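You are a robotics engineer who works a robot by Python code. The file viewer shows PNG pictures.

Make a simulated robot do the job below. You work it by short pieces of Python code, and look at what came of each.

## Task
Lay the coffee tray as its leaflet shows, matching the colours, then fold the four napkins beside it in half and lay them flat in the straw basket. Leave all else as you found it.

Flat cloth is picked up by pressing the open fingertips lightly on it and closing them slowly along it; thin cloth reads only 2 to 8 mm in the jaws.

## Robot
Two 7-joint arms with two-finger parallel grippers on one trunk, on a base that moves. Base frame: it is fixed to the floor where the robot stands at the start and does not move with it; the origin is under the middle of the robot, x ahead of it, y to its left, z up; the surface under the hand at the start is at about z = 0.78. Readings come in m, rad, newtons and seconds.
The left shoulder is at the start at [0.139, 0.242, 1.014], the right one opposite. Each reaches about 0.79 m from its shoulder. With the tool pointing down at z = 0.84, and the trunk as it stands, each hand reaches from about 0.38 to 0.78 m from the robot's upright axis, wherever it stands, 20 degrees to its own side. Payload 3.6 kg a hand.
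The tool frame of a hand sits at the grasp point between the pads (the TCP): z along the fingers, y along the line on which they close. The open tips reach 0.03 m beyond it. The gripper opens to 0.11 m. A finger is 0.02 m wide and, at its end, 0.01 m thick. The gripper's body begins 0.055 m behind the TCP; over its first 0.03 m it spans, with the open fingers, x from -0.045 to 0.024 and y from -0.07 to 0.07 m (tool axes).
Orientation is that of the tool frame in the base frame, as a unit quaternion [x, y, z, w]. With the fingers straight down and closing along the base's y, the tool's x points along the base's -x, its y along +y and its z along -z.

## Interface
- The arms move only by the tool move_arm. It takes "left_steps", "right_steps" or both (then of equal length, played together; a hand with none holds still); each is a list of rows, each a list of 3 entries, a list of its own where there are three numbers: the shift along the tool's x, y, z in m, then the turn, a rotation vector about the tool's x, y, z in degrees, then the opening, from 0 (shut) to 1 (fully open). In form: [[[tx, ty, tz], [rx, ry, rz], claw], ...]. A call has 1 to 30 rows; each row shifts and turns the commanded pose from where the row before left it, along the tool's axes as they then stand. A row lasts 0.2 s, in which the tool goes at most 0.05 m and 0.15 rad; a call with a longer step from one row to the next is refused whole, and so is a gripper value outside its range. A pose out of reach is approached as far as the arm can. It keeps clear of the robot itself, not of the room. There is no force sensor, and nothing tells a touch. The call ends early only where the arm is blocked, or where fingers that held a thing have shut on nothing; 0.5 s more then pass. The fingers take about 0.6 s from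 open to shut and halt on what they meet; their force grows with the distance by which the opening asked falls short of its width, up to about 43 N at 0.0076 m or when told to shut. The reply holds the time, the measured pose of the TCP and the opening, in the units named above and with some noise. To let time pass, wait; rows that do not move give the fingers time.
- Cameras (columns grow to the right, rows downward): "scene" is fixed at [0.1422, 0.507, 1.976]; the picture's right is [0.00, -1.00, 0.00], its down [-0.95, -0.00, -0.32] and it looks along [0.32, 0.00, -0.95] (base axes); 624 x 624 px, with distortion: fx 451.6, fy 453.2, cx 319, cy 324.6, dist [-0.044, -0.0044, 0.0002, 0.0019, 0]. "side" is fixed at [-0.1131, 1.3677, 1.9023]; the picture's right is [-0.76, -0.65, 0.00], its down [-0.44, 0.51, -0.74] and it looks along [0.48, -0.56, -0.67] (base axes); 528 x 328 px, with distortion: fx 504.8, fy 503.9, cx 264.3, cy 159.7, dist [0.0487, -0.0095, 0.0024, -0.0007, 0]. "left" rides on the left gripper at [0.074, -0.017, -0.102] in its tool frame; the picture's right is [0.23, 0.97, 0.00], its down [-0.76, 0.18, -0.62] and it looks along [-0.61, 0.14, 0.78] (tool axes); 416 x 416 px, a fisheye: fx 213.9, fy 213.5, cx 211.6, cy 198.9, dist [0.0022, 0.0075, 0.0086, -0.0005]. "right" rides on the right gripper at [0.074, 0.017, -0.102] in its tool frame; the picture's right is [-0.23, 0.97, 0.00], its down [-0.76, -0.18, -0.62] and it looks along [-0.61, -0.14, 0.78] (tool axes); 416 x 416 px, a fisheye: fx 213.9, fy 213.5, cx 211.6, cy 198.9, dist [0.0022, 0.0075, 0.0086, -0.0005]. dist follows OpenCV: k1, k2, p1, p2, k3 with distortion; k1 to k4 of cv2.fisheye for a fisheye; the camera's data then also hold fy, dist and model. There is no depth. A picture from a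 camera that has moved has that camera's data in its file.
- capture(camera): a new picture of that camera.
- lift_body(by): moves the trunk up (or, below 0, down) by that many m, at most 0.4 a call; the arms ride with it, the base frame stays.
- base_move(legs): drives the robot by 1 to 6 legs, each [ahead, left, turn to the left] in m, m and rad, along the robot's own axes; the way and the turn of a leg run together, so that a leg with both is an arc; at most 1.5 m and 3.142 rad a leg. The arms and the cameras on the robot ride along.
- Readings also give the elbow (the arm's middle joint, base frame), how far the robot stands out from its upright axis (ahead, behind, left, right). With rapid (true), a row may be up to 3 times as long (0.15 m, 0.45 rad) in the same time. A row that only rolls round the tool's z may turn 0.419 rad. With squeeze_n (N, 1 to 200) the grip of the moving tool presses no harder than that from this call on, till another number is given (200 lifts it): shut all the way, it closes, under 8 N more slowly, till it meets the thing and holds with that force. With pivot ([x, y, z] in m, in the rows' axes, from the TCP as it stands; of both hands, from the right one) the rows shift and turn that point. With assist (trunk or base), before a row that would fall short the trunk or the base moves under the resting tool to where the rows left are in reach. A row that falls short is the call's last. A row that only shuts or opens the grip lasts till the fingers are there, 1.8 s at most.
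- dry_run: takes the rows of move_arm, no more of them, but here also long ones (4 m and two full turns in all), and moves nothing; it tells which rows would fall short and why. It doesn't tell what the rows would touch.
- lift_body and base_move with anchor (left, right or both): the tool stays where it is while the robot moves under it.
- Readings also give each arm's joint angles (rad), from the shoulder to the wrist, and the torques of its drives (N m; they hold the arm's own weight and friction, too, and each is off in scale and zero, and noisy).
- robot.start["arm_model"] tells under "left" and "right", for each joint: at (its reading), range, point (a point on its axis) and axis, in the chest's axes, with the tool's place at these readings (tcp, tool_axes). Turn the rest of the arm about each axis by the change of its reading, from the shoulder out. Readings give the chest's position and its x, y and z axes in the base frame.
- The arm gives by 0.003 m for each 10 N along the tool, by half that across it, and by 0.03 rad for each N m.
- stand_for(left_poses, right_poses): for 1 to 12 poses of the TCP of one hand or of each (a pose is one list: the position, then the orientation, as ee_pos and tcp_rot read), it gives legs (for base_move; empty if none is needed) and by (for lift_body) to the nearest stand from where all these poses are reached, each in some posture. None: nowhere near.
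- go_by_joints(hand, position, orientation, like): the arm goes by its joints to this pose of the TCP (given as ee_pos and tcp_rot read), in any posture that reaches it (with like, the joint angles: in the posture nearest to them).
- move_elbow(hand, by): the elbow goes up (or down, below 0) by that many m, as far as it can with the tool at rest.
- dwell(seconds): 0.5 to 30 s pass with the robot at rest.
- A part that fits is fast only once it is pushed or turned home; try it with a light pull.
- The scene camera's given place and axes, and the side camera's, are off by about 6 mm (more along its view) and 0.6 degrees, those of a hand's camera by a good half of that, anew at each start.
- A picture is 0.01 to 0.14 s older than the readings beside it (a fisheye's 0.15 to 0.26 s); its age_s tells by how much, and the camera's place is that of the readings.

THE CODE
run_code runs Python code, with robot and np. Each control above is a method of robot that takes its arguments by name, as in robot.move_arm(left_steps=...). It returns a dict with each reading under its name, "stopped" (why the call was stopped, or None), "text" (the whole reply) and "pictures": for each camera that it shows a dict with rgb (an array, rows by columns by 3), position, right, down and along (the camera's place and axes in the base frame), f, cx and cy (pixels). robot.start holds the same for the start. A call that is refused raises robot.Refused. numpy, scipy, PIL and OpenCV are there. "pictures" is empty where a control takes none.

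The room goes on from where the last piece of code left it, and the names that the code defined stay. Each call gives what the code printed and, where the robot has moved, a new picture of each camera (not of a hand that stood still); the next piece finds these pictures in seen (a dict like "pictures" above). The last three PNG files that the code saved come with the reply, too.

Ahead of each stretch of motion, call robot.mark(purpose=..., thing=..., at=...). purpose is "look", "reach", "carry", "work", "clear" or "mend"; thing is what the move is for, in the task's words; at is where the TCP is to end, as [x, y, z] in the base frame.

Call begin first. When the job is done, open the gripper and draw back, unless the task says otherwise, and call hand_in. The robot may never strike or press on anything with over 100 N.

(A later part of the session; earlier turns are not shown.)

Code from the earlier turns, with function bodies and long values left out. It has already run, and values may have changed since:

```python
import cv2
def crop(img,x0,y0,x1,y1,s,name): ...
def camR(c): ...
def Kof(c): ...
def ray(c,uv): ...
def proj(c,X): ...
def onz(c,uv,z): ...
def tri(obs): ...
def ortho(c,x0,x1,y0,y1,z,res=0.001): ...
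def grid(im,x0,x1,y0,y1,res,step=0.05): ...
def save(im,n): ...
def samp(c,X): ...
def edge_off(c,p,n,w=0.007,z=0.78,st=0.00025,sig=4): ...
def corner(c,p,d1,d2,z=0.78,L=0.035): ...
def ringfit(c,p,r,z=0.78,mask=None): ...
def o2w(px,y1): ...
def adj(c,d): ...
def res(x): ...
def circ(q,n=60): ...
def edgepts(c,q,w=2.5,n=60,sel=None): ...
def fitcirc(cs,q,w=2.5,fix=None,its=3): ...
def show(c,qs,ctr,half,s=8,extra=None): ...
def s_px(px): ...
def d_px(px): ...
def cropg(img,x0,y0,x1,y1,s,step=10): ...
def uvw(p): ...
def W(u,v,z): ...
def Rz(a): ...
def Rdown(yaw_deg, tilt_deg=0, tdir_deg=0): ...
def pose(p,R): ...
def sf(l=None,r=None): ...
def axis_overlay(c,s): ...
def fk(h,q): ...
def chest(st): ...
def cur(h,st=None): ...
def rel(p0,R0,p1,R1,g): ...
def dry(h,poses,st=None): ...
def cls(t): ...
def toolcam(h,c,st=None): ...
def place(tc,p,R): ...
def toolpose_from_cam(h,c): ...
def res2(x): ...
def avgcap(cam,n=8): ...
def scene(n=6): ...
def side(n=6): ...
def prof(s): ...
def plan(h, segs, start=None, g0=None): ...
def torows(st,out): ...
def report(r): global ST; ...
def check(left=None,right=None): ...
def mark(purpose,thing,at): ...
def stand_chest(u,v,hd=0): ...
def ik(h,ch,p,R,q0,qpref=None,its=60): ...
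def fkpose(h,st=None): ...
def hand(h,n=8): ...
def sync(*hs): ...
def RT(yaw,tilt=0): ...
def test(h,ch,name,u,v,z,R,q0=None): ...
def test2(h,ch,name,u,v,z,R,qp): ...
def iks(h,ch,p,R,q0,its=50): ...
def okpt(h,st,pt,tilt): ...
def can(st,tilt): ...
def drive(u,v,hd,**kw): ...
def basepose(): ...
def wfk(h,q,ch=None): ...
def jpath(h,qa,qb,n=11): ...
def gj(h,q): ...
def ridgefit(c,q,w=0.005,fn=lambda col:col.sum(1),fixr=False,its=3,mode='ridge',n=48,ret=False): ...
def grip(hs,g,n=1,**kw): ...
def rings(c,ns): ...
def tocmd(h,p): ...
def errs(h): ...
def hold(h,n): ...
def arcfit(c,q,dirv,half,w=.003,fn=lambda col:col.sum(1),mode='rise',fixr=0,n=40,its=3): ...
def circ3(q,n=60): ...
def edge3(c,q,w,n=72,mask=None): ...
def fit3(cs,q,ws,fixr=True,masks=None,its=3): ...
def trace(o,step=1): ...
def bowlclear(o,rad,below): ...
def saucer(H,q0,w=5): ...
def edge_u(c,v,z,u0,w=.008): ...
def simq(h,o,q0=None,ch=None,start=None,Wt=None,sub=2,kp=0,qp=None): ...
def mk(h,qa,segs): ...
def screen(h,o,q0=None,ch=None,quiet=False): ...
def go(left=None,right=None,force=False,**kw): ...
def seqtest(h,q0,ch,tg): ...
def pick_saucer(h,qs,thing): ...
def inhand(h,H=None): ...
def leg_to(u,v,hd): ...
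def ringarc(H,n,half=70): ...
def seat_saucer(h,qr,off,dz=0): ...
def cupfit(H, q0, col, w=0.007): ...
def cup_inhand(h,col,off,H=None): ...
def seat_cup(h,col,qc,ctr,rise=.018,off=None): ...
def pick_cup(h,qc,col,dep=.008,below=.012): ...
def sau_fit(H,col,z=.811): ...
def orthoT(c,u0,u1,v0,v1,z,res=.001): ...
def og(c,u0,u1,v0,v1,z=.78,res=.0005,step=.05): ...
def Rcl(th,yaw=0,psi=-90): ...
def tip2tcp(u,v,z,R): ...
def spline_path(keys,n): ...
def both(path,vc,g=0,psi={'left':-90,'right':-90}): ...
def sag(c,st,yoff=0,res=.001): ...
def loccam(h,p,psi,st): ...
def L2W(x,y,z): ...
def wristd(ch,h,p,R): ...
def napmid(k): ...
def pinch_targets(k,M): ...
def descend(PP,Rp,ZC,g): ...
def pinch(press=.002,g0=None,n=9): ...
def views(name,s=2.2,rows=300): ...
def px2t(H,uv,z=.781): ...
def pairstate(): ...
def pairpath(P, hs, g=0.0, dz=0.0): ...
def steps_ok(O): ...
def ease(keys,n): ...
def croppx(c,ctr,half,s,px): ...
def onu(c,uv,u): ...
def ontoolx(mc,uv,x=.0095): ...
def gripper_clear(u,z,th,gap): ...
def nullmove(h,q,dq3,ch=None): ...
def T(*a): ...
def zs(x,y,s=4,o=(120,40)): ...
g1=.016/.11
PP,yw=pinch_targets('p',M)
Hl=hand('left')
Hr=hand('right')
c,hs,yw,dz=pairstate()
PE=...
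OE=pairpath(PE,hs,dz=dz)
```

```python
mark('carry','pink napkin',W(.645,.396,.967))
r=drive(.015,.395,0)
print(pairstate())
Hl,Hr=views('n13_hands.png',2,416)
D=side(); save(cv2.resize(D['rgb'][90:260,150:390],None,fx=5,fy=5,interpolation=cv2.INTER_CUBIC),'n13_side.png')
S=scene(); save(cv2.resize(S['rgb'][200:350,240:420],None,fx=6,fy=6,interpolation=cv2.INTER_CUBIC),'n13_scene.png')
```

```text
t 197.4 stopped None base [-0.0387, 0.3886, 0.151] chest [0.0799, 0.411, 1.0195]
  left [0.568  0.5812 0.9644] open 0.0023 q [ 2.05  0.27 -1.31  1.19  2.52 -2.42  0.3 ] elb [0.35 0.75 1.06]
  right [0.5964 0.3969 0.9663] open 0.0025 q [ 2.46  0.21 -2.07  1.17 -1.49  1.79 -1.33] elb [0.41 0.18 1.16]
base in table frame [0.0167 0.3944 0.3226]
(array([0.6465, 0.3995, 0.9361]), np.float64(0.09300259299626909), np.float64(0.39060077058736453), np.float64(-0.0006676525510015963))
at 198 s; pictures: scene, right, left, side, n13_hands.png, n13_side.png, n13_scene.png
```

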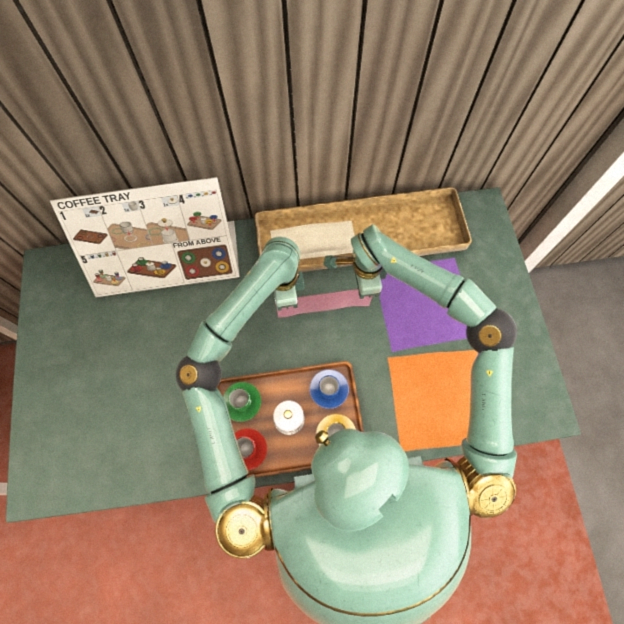

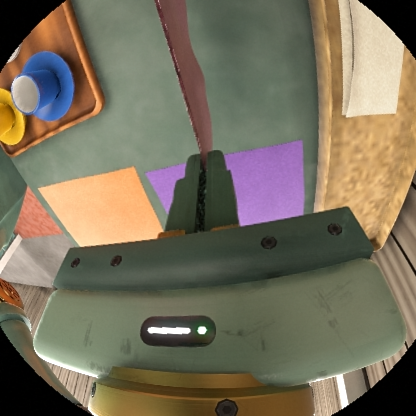

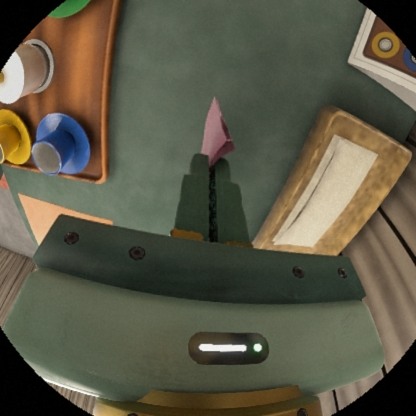

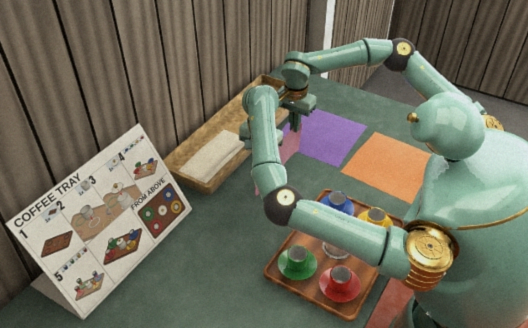

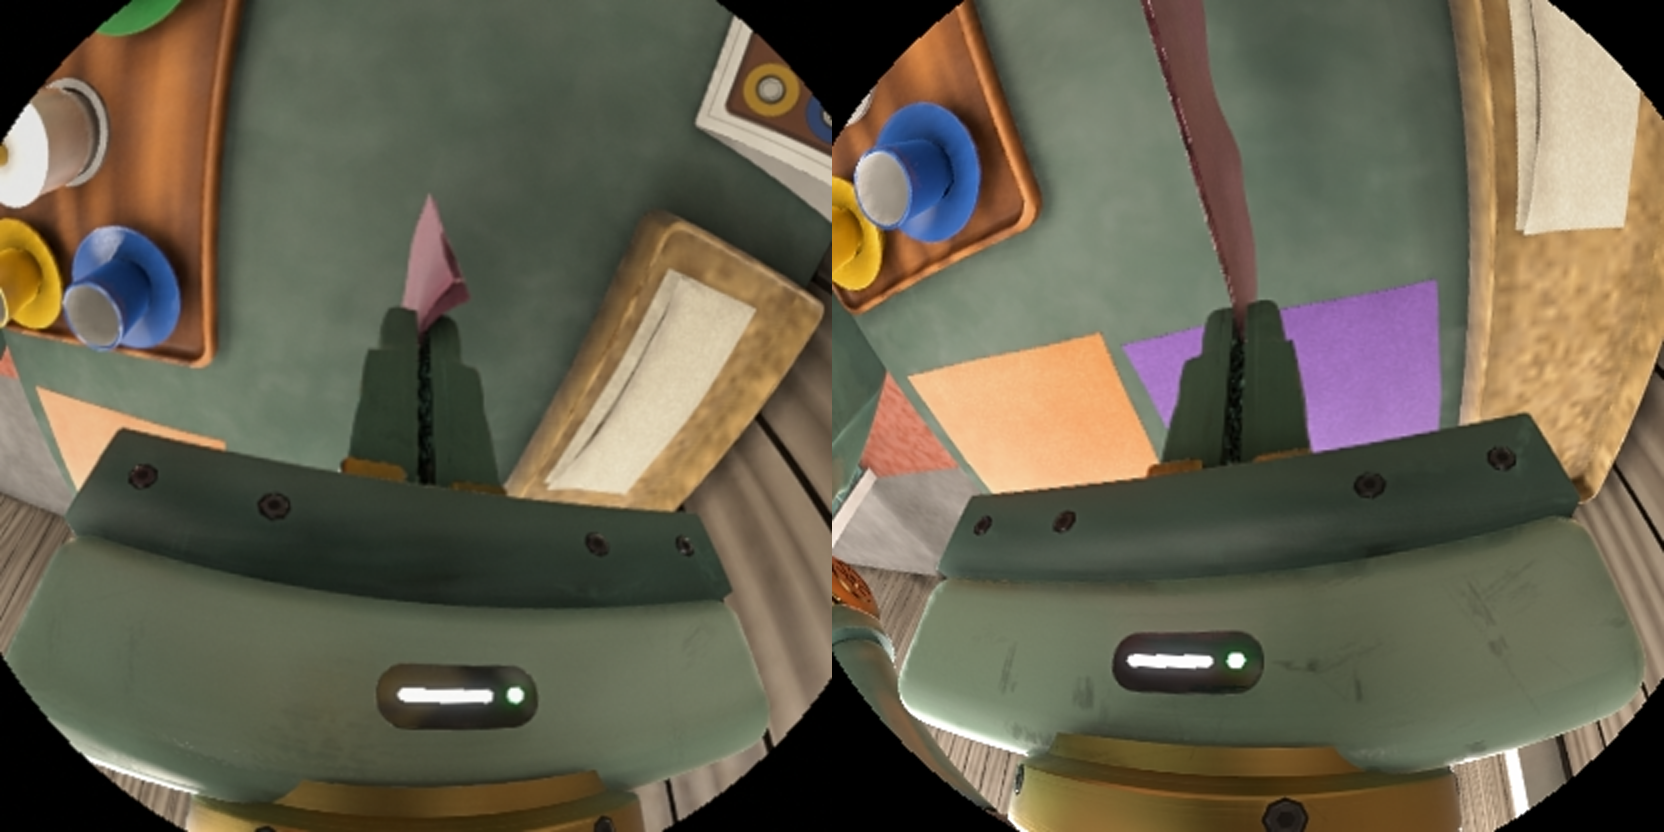

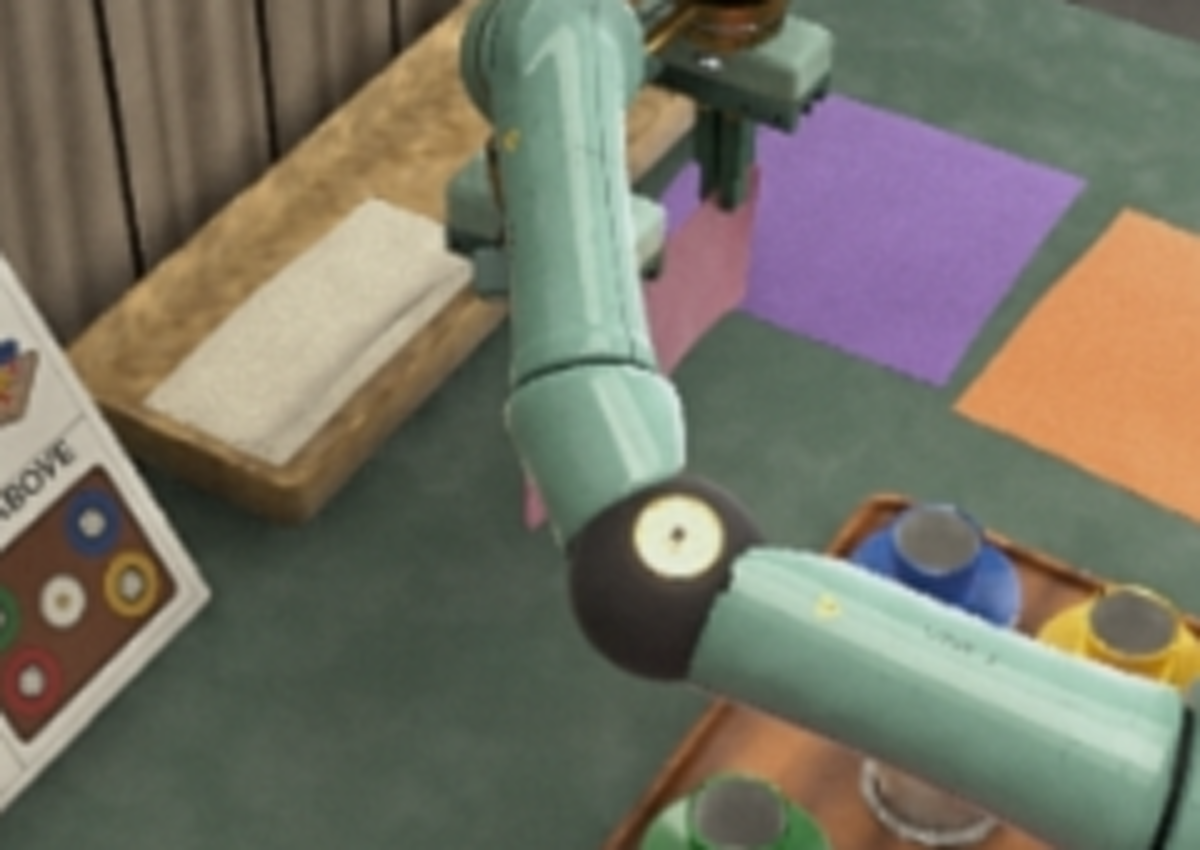

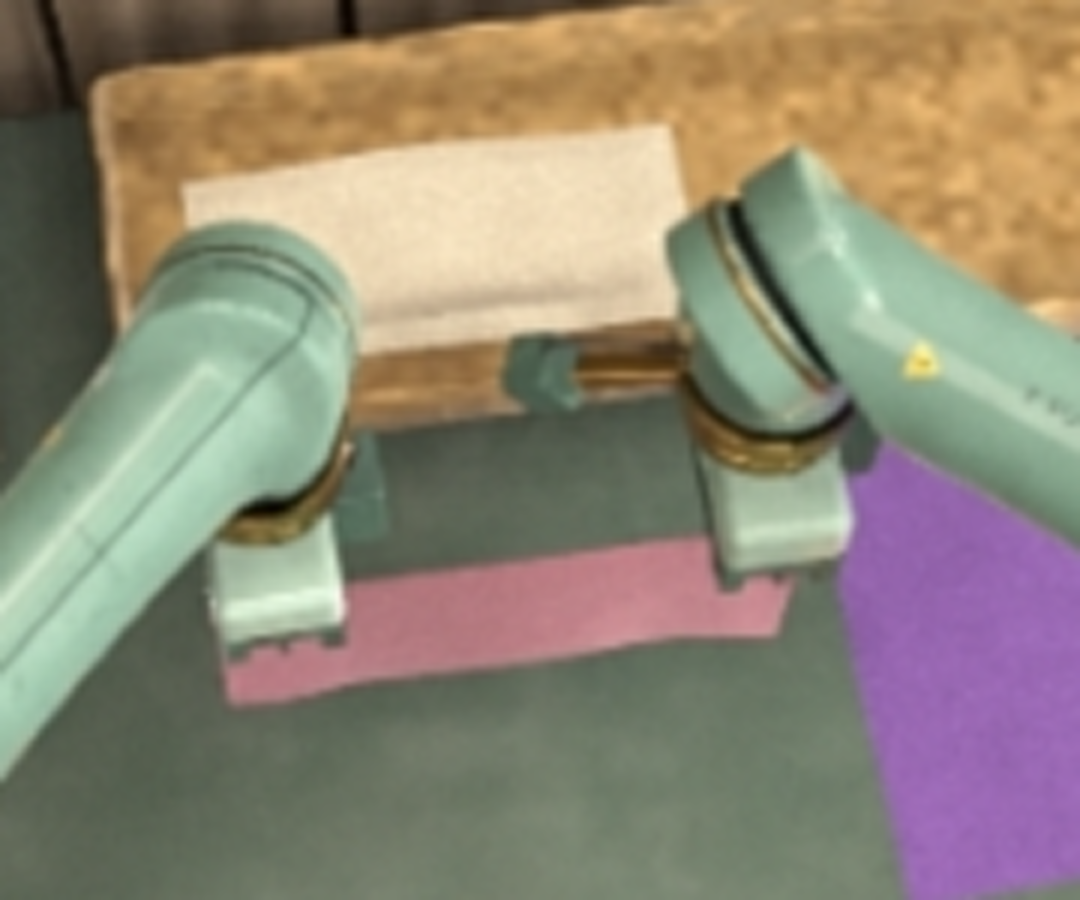

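```python
c,hs,yw,dz=pairstate(); vc=.395
def over(c,yw,vc,du,dzz):
    return ease([[0,*c,0,yw],[6,.79,vc,.94,38,0],[10,.905+du*.7,vc,.934+dzz*.5,66,0],[14,.943+du,vc,.897+dzz,76,0]],16)
def lay(vc,du,d0,d1):
    K=np.array([[0,.943,vc,.897,76,0],[2,.941,vc,.887,76,0],[4,.931,vc,.877,72,0],[6,.915,vc,.863,64,0],[8.5,.895,vc,.844,53,0],[11,.874,vc,.822,44,0],[13,.860,vc,.805,38,0],[15,.854,vc,.797,36,0]])
    K[:,1]+=du; K[:,3]+=d0+(d1-d0)*K[:,0]/15; return ease(K,15)
PA=over(c,yw,vc,.008,.002); OA=pairpath(PA,hs,dz=-.0015); PB=lay(vc,.008,.002,.009); OB_=pairpath(PB,hs,dz=-.0015)
steps_ok(OA)
for h in OA: screen(h,OA[h]+OB_[h])
mark('carry','pink napkin',W(.922,vc,.906))
r=go(**OA)
Hl,Hr=views('n14_hands.png',2,416)
D=side(); save(cv2.resize(D['rgb'][40:240,120:400],None,fx=4,fy=4,interpolation=cv2.INTER_CUBIC),'n14_side.png')
```

```text
left 16 max step 0.0285 7.35
right 16 max step 0.0285 7.35
  screen left end [ 1.76 -0.05 -1.12  0.48  1.13 -1.27 -0.68] margin 0.16 j4 step 0.22 err 0.0014
  screen right end [ 1.97 -0.01 -2.    0.54 -1.83  1.03 -1.17] margin 0.24 j5 step 0.15 err 0.0000
  screen left end [ 1.78 -0.14 -1.37  0.24  0.33 -0.46 -0.28] margin 0.20 j4 step 0.22 err 0.0014
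Traceback (most recent call last):
  File "code105", line 11, in <module>
    r=go(**OA)
  File "code42", line 9, in go
    if o and not screen(h,o)[0] and not force: raise Exception('screen '+h)
                                               ^^^^^^^^^^^^^^^^^^^^^^^^^^^^
Exception: screen left
at 198 s; pictures: none, as the robot has not moved
```

```python
PA=over(c,yw,vc,.002,.002); OA=pairpath(PA,hs,dz=-.0015); PB=lay(vc,.002,.002,.009); OB_=pairpath(PB,hs,dz=-.0015)
steps_ok(OA)
for h in OA: screen(h,OA[h]+OB_[h])
mark('carry','pink napkin',W(.916,vc,.906))
r=go(**OA)
Hl,Hr=views('n14_hands.png',2,416)
D=side(); save(cv2.resize(D['rgb'][40:240,120:400],None,fx=4,fy=4,interpolation=cv2.INTER_CUBIC),'n14_side.png')
```

```text
left 16 max step 0.0275 7.35
right 16 max step 0.0275 7.35
  screen left end [ 1.73 -0.01 -1.12  0.59  1.13 -1.33 -0.61] margin 0.35 j2 step 0.22 err 0.0000
  screen right end [ 2.    0.02 -2.03  0.64 -1.84  1.02 -1.1 ] margin 0.13 j5 step 0.15 err 0.0000
  screen left end [ 1.75 -0.05 -1.34  0.45  0.3  -0.59 -0.21] margin 0.35 j2 step 0.22 err 0.0000
  screen right end [ 1.95 -0.04 -2.14  0.51 -2.69  0.55 -0.09] margin 0.18 j5 step 0.13 err 0.0000
t 201.4 stopped None base [-0.0388, 0.389, 0.151] chest [0.0796, 0.4112, 1.0196]
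  left [0.8351 0.6137 0.9036] open 0.0023 q [ 1.75 -0.05 -1.32  0.44  0.3  -0.6  -0.23] elb [0.37 0.66 0.97]
  right [0.8617 0.4332 0.9073] open 0.0028 q [ 1.94 -0.04 -2.11  0.52 -2.69  0.55 -0.12] elb [0.44 0.26 1.01]
  err left [-0.3 -2.  -1.2] [ 0.17  0.29 -0.16]
  err right [-0.7  1.6 -0.5] [0.13 0.35 0.02]
at 202 s; pictures: scene, right, left, side, n14_hands.png, n14_side.png
```

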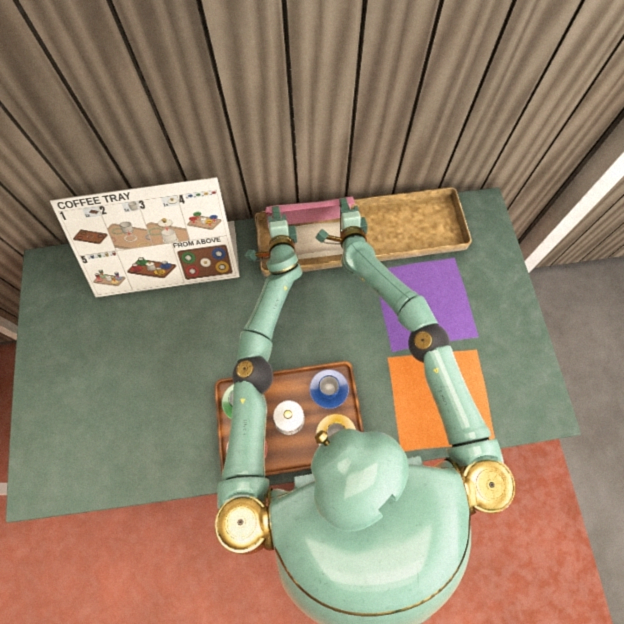

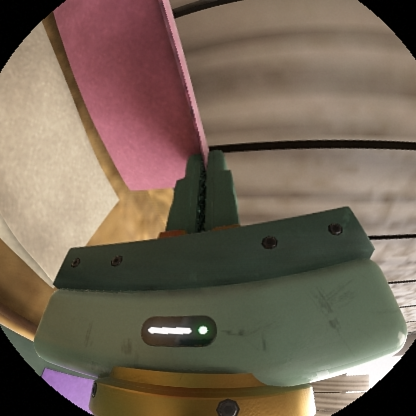

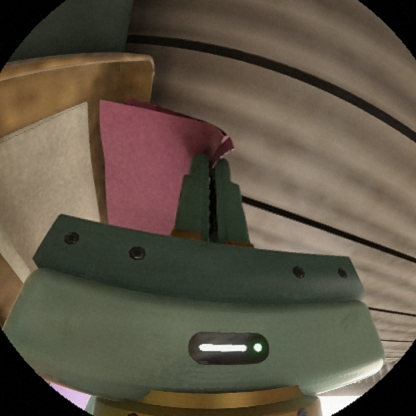

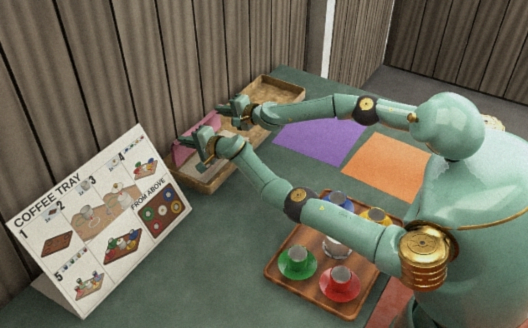

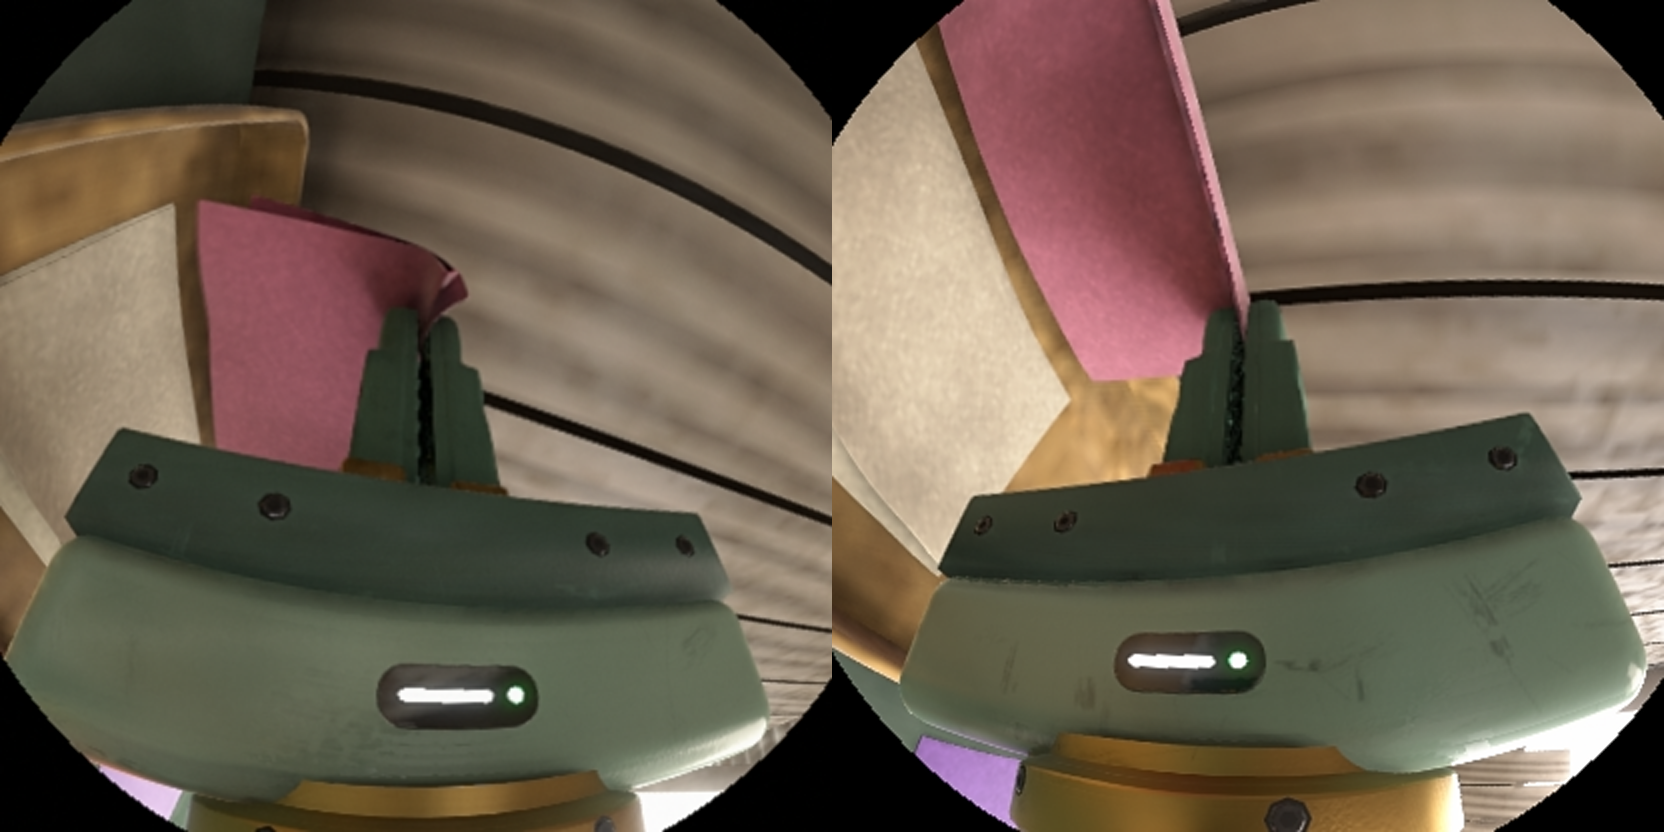

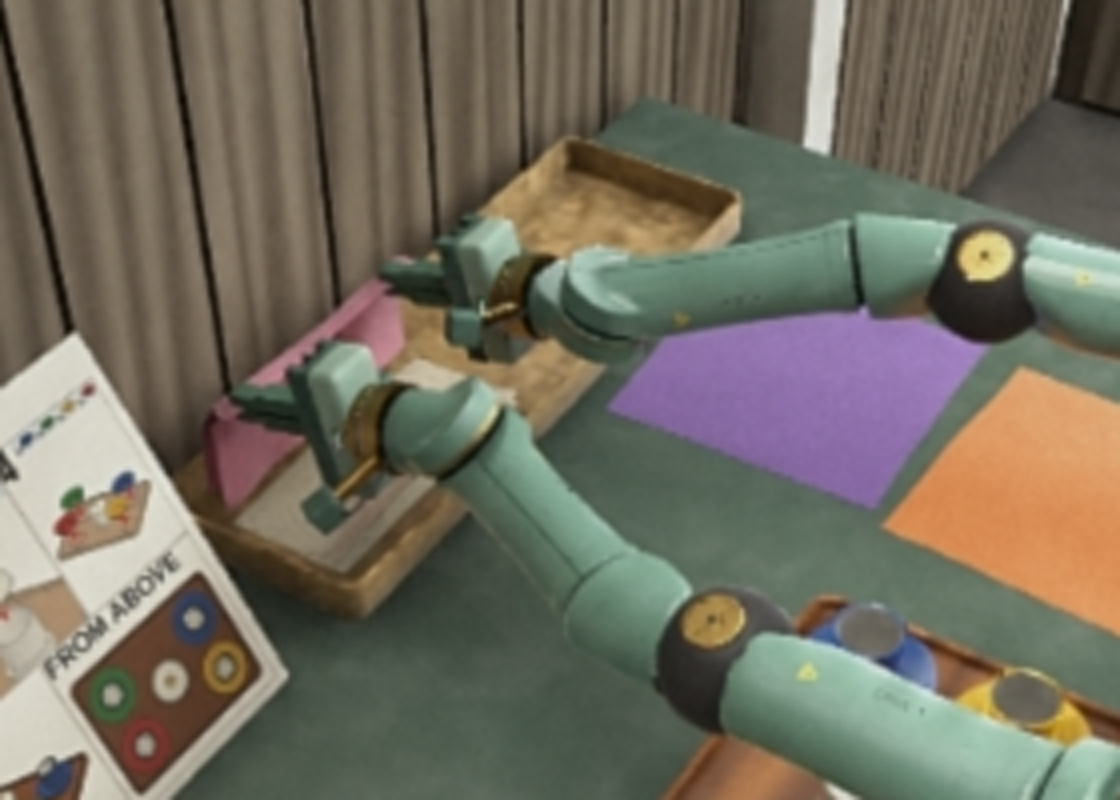

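```python
Hl=hand('left',24);Hr=hand('right',24);D=side()
save(np.hstack([cv2.resize(Hl['rgb'][80:190,85:245],None,fx=7,fy=7,interpolation=cv2.INTER_CUBIC),cv2.resize(D['rgb'][125:180,160:200],None,fx=14,fy=14,interpolation=cv2.INTER_CUBIC)]),'n15_zoom.png')
S=scene(); save(cv2.resize(S['rgb'][185:250,250:375],None,fx=10,fy=10,interpolation=cv2.INTER_CUBIC),'n15_scene.png')
X,e=tri([(Hl,np.array([99.3,100.3])),(D,zs(228,506))]); print('near layer corner',uvw(X),X[2],e)
X,e=tri([(Hl,np.array([126,99.5])),(D,zs(208,470))]); print('far layer corner?',uvw(X),X[2],e)
```

```text
near layer corner [0.9578 0.5105] 0.7903701184730808 [array([-1.4, -0.7]), array([-0.1, -0.4])]
far layer corner? [0.9793 0.5061] 0.8087947364070123 [array([3.1, 2.7]), array([-0.1,  1.2])]
at 202 s; pictures: n15_zoom.png, n15_scene.png
```

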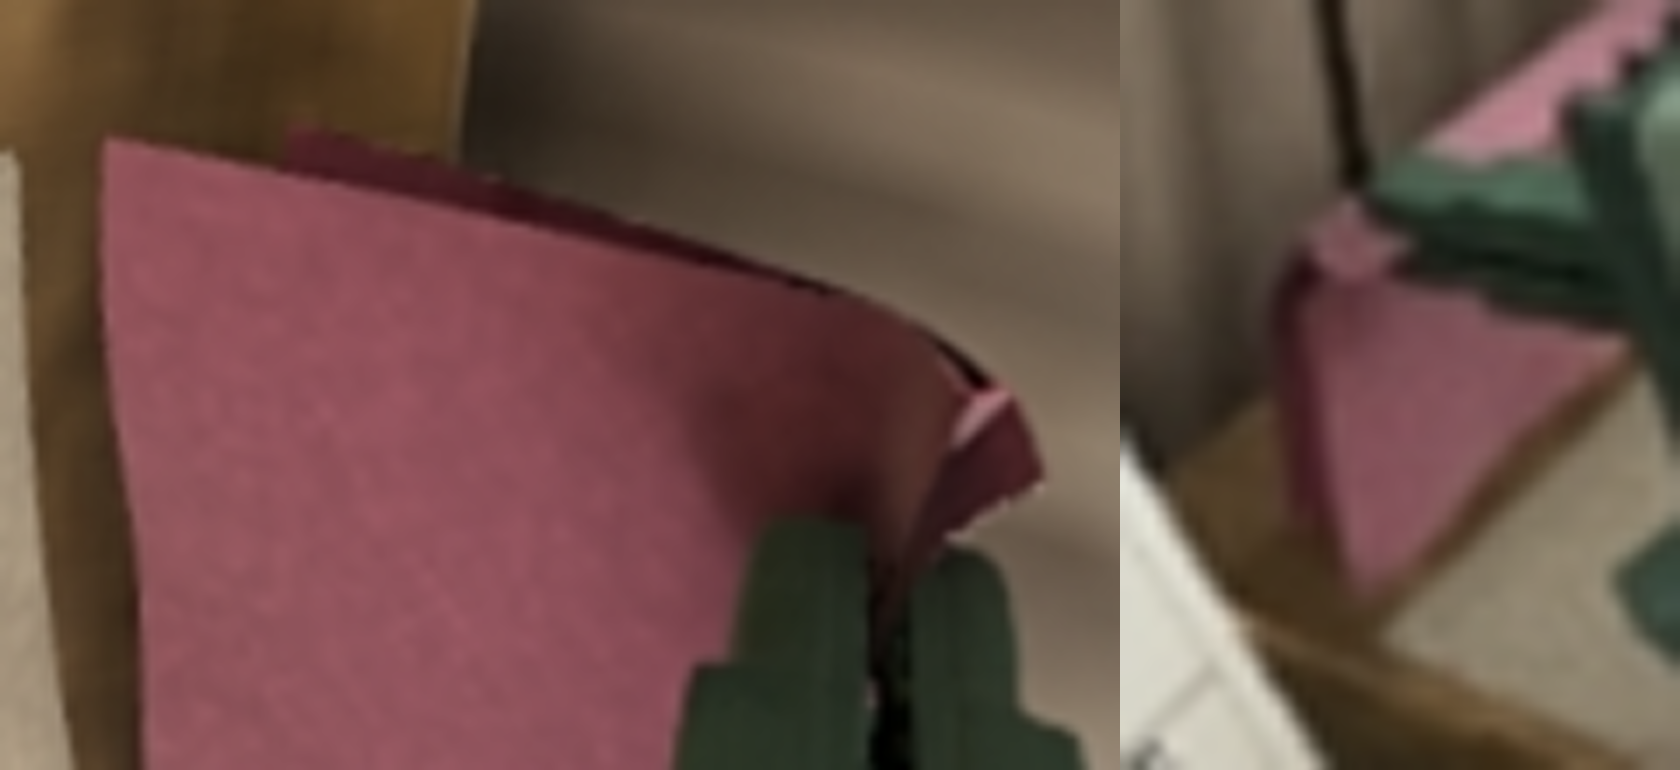

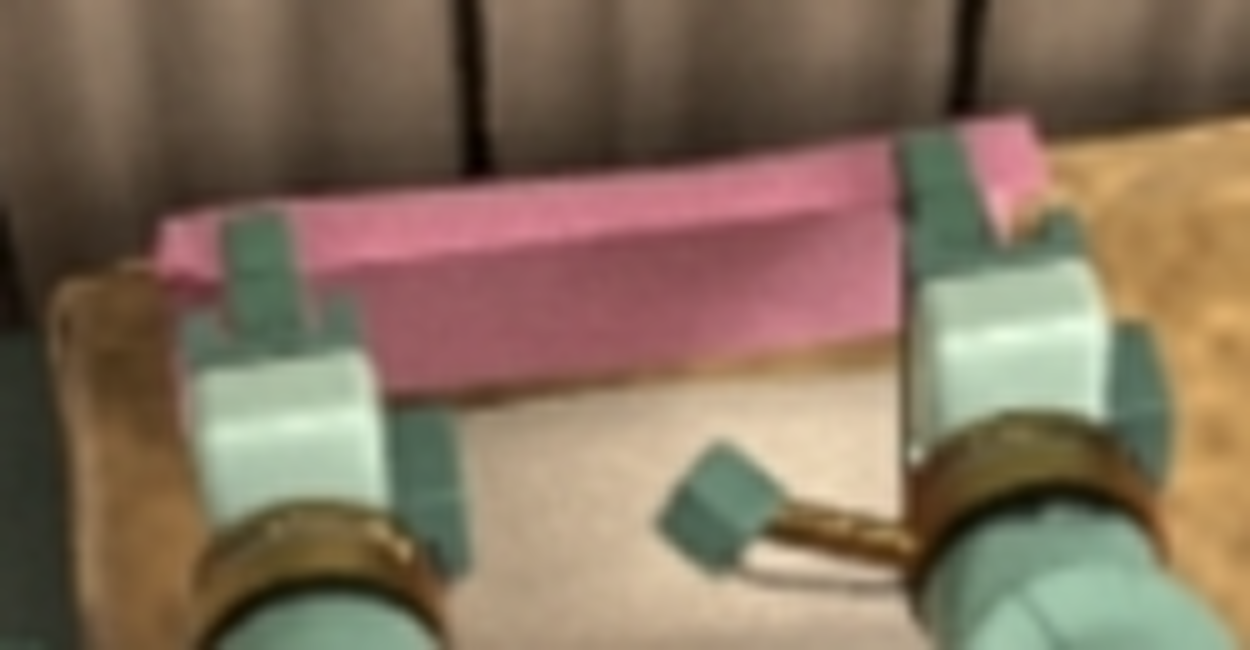

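```python
X,e=tri([(Hl,np.array([125.6,97.7])),(D,np.array([172.0,161.8]))]); print('far layer corner',uvw(X),X[2],e)
X,e=tri([(Hl,np.array([99.4,99.0])),(D,np.array([176.6,167.3]))]); print('near layer corner',uvw(X),X[2],e)
save(cv2.resize(D['rgb'][95:145,200:235],None,fx=18,fy=18,interpolation=cv2.INTER_CUBIC),'n16_r.png')
save(cv2.resize(Hr['rgb'][0:210,40:240],None,fx=5,fy=5,interpolation=cv2.INTER_CUBIC),'n16_r2.png')
```

```text
far layer corner [0.9709 0.5138] 0.8075880892235435 [array([-2.4, -2.2]), array([ 0.1, -0.9])]
near layer corner [0.9566 0.5125] 0.7895991778754854 [array([-3. , -1.6]), array([-0.1, -0.9])]
at 202 s; pictures: n16_r.png, n16_r2.png
```

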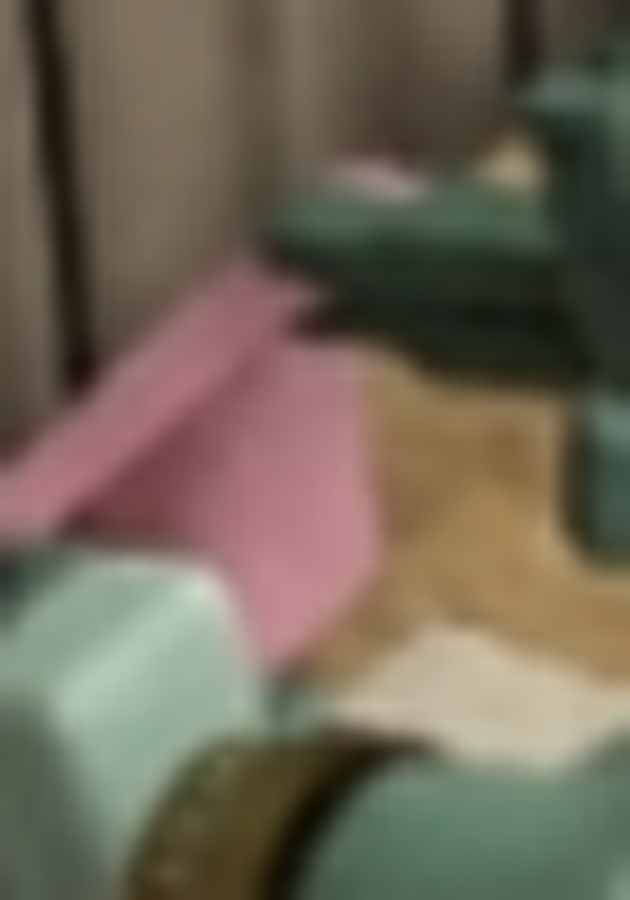

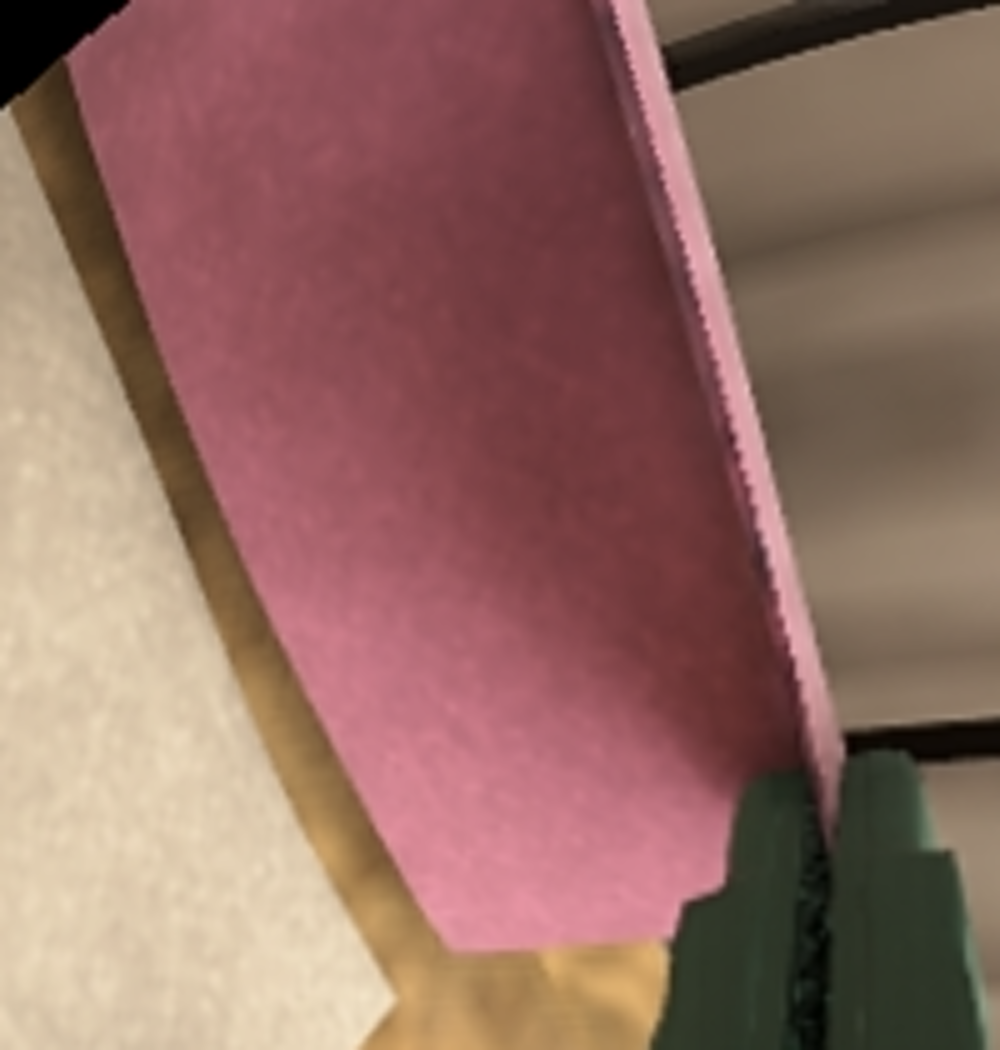

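```python
steps_ok(OB_)
mark('carry','pink napkin',W(.838,vc,.83))
r=go(**OB_)
for h in OB_: errs(h)
Hl,Hr=views('n17_hands.png',2.2,300)
D=side(); save(cv2.resize(D['rgb'][100:210,150:290],None,fx=7,fy=7,interpolation=cv2.INTER_CUBIC),'n17_side.png')
S=scene(); save(cv2.resize(S['rgb'][200:280,250:375],None,fx=8,fy=8,interpolation=cv2.INTER_CUBIC),'n17_scene.png')
```

```text
left 15 max step 0.0102 4.5
right 15 max step 0.0102 4.5
  screen left end [ 1.73 -0.01 -1.09  0.59  1.11 -1.33 -0.62] margin 0.35 j2 step 0.12 err 0.0000
  screen right end [ 1.99  0.03 -2.01  0.63 -1.86  1.03 -1.1 ] margin 0.12 j5 step 0.14 err 0.0000
t 205.3 stopped None base [-0.0388, 0.389, 0.151] chest [0.0797, 0.4113, 1.0195]
  left [0.7586 0.6033 0.8271] open 0.0023 q [ 1.71 -0.01 -1.06  0.61  1.08 -1.34 -0.62] elb [0.37 0.67 0.96]
  right [0.7857 0.4213 0.8312] open 0.0025 q [ 1.99  0.03 -2.    0.64 -1.86  1.03 -1.11] elb [0.44 0.24 1.03]
  err left [-0.1 -1.1 -1.7] [-0.1  -0.29 -0.36]
  err right [-0.   0.9 -0.6] [0.19 0.09 0.25]
left fk [0.7578 0.6026 0.8268] fk-cmd [-0.9 -1.9 -1.9] [-0.06 -0.12 -0.36] tq [21.79, 1.98, 3.64, 1.54, -0.78, -0.3, -0.05]
right fk [0.7852 0.4212 0.8317] fk-cmd [-0.5  0.8 -0.1] [0.23 0.12 0.3 ] tq [18.97, 3.96, 2.82, -3.63, -0.57, -0.13, 0.29]
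at 205 s; pictures: scene, right, left, side, n17_hands.png, n17_side.png, n17_scene.png
```

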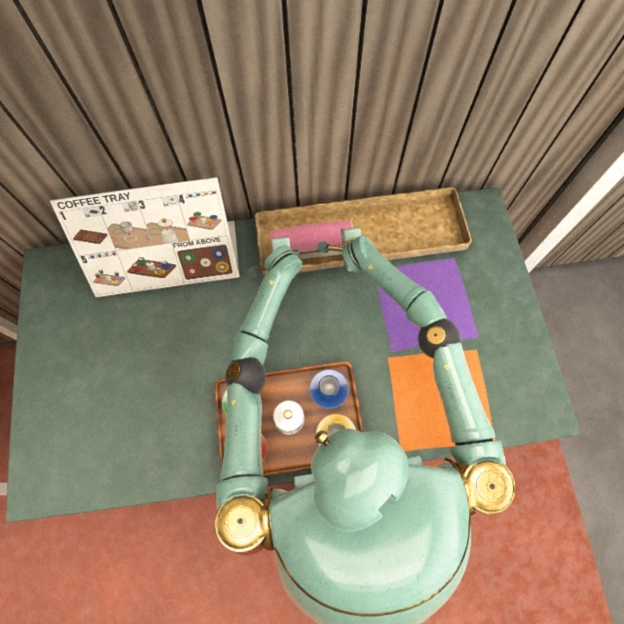

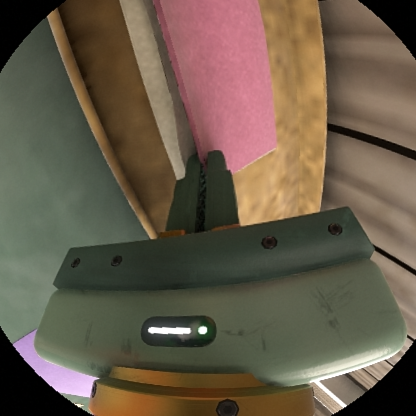

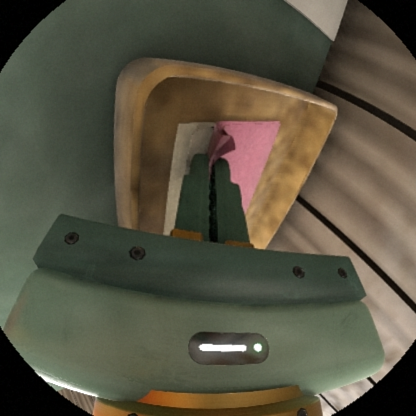

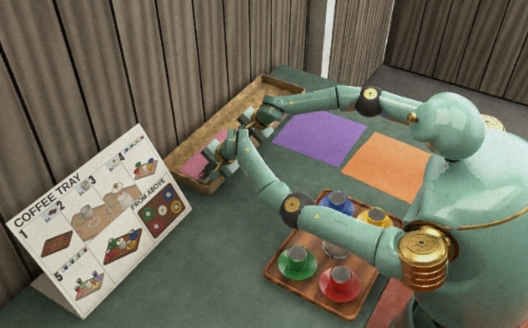

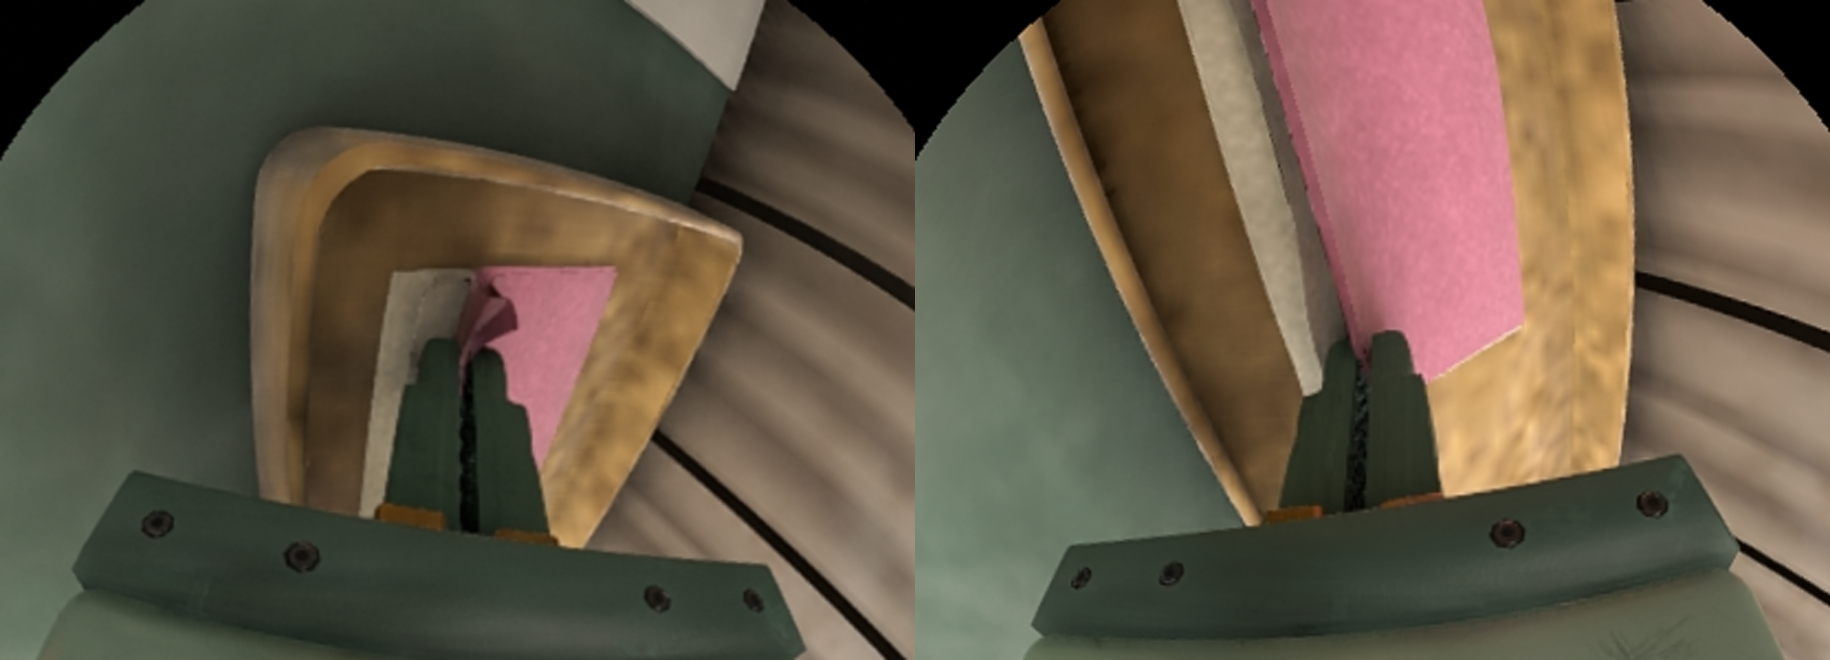

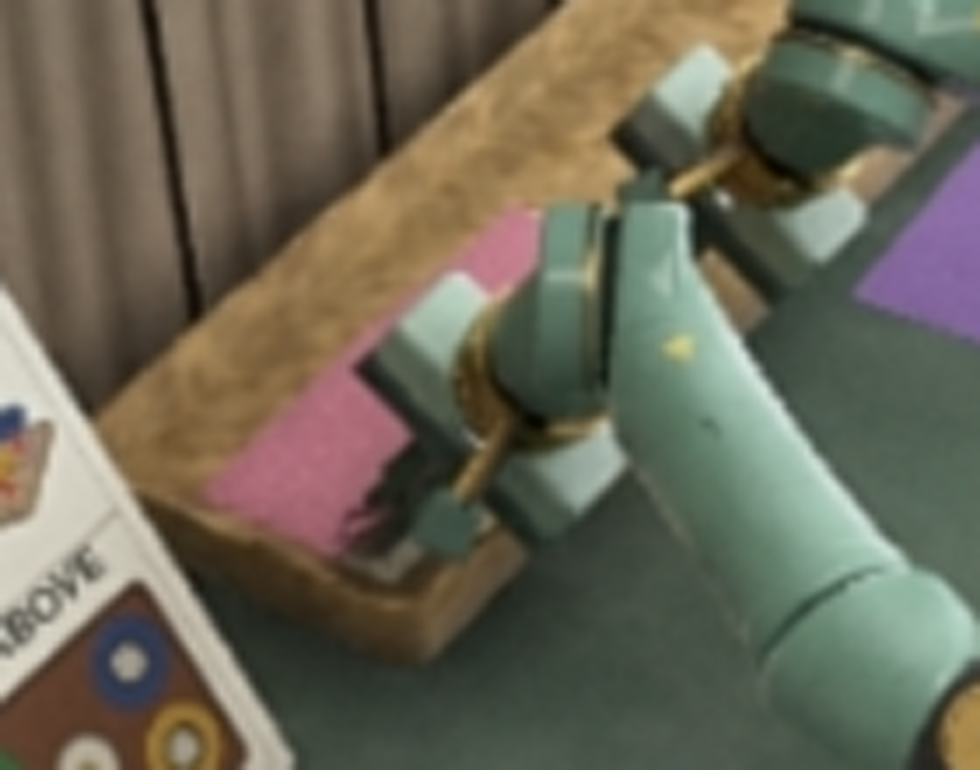

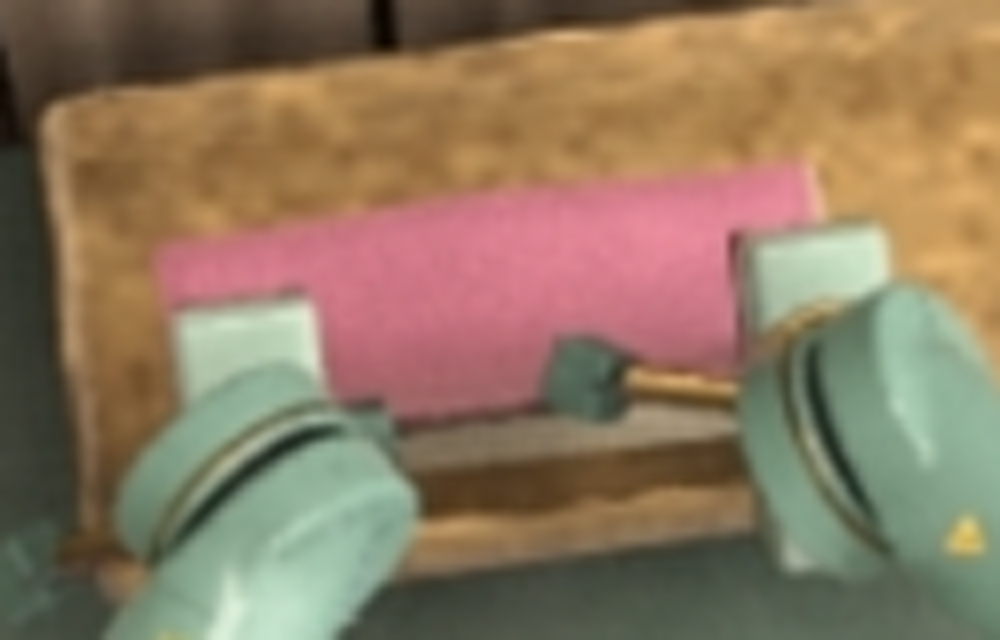

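```python
def release(u,vc,z,hs,dz=-.0015):
    K=np.array([[.854,vc,.799,36,0,.008/.11],[.854,vc,.801,36,0,g1],[.8535,vc,.8025,36,0,g1],[.852,vc,.806,36,0,g1]]); K[:,0]+=u-.854; K[:,2]+=z-.797
    K2=ease([[0,*K[-1]],[3,u-.016,vc,z+.035,35,0,g1],[8,.79,vc,.90,26,0,.04/.11]],8)
    return pairpath(np.vstack([K,K2]),hs,dz=dz)
O=release(.856,vc,.806,hs); steps_ok(O)
mark('clear','pink napkin',W(.777,vc,.927))
r=go(**O)
Hl=hand('left',24);Hr=hand('right',24)
save(np.hstack([cv2.resize(Hl['rgb'][80:250,165:290],None,fx=6,fy=6,interpolation=cv2.INTER_CUBIC),cv2.resize(Hr['rgb'][0:170,165:290],None,fx=6,fy=6,interpolation=cv2.INTER_CUBIC)]),'n18_zoom.png')
a=og(Hl,.79,1.0,.22,.56,z=.792,res=.0004); b=og(Hr,.79,1.0,.22,.56,z=.792,res=.0004)
save(np.vstack([a,b]),'n18_ortho.png')
D=side(); save(cv2.resize(D['rgb'][100:210,150:290],None,fx=7,fy=7,interpolation=cv2.INTER_CUBIC),'n18_side.png')
```

```text
left 12 max step 0.02 2.54
right 12 max step 0.02 2.54
  screen left end [ 1.8   0.08 -0.94  0.91  1.44 -1.97 -0.3 ] margin 0.39 j2 step 0.12 err 0.0000
  screen right end [ 2.26  0.15 -2.    0.93 -1.77  1.36 -1.18] margin 0.43 j2 step 0.07 err 0.0000
t 208.6 stopped None base [-0.0388, 0.389, 0.151] chest [0.0796, 0.4112, 1.0196]
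  left [0.6978 0.5954 0.9248] open 0.04 q [ 1.82  0.09 -0.98  0.92  1.46 -1.95 -0.29] elb [0.37 0.7  1.  ]
  right [0.7249 0.4111 0.9277] open 0.0407 q [ 2.26  0.15 -2.    0.94 -1.77  1.36 -1.18] elb [0.43 0.2  1.11]
  err left [-0.1 -0.1 -0.7] [-0.12 -0.07  0.12]
  err right [ 0.1 -0.4 -0.8] [ 0.03  0.02 -0.17]
at 209 s; pictures: scene, right, left, side, n18_zoom.png, n18_ortho.png, n18_side.png
```

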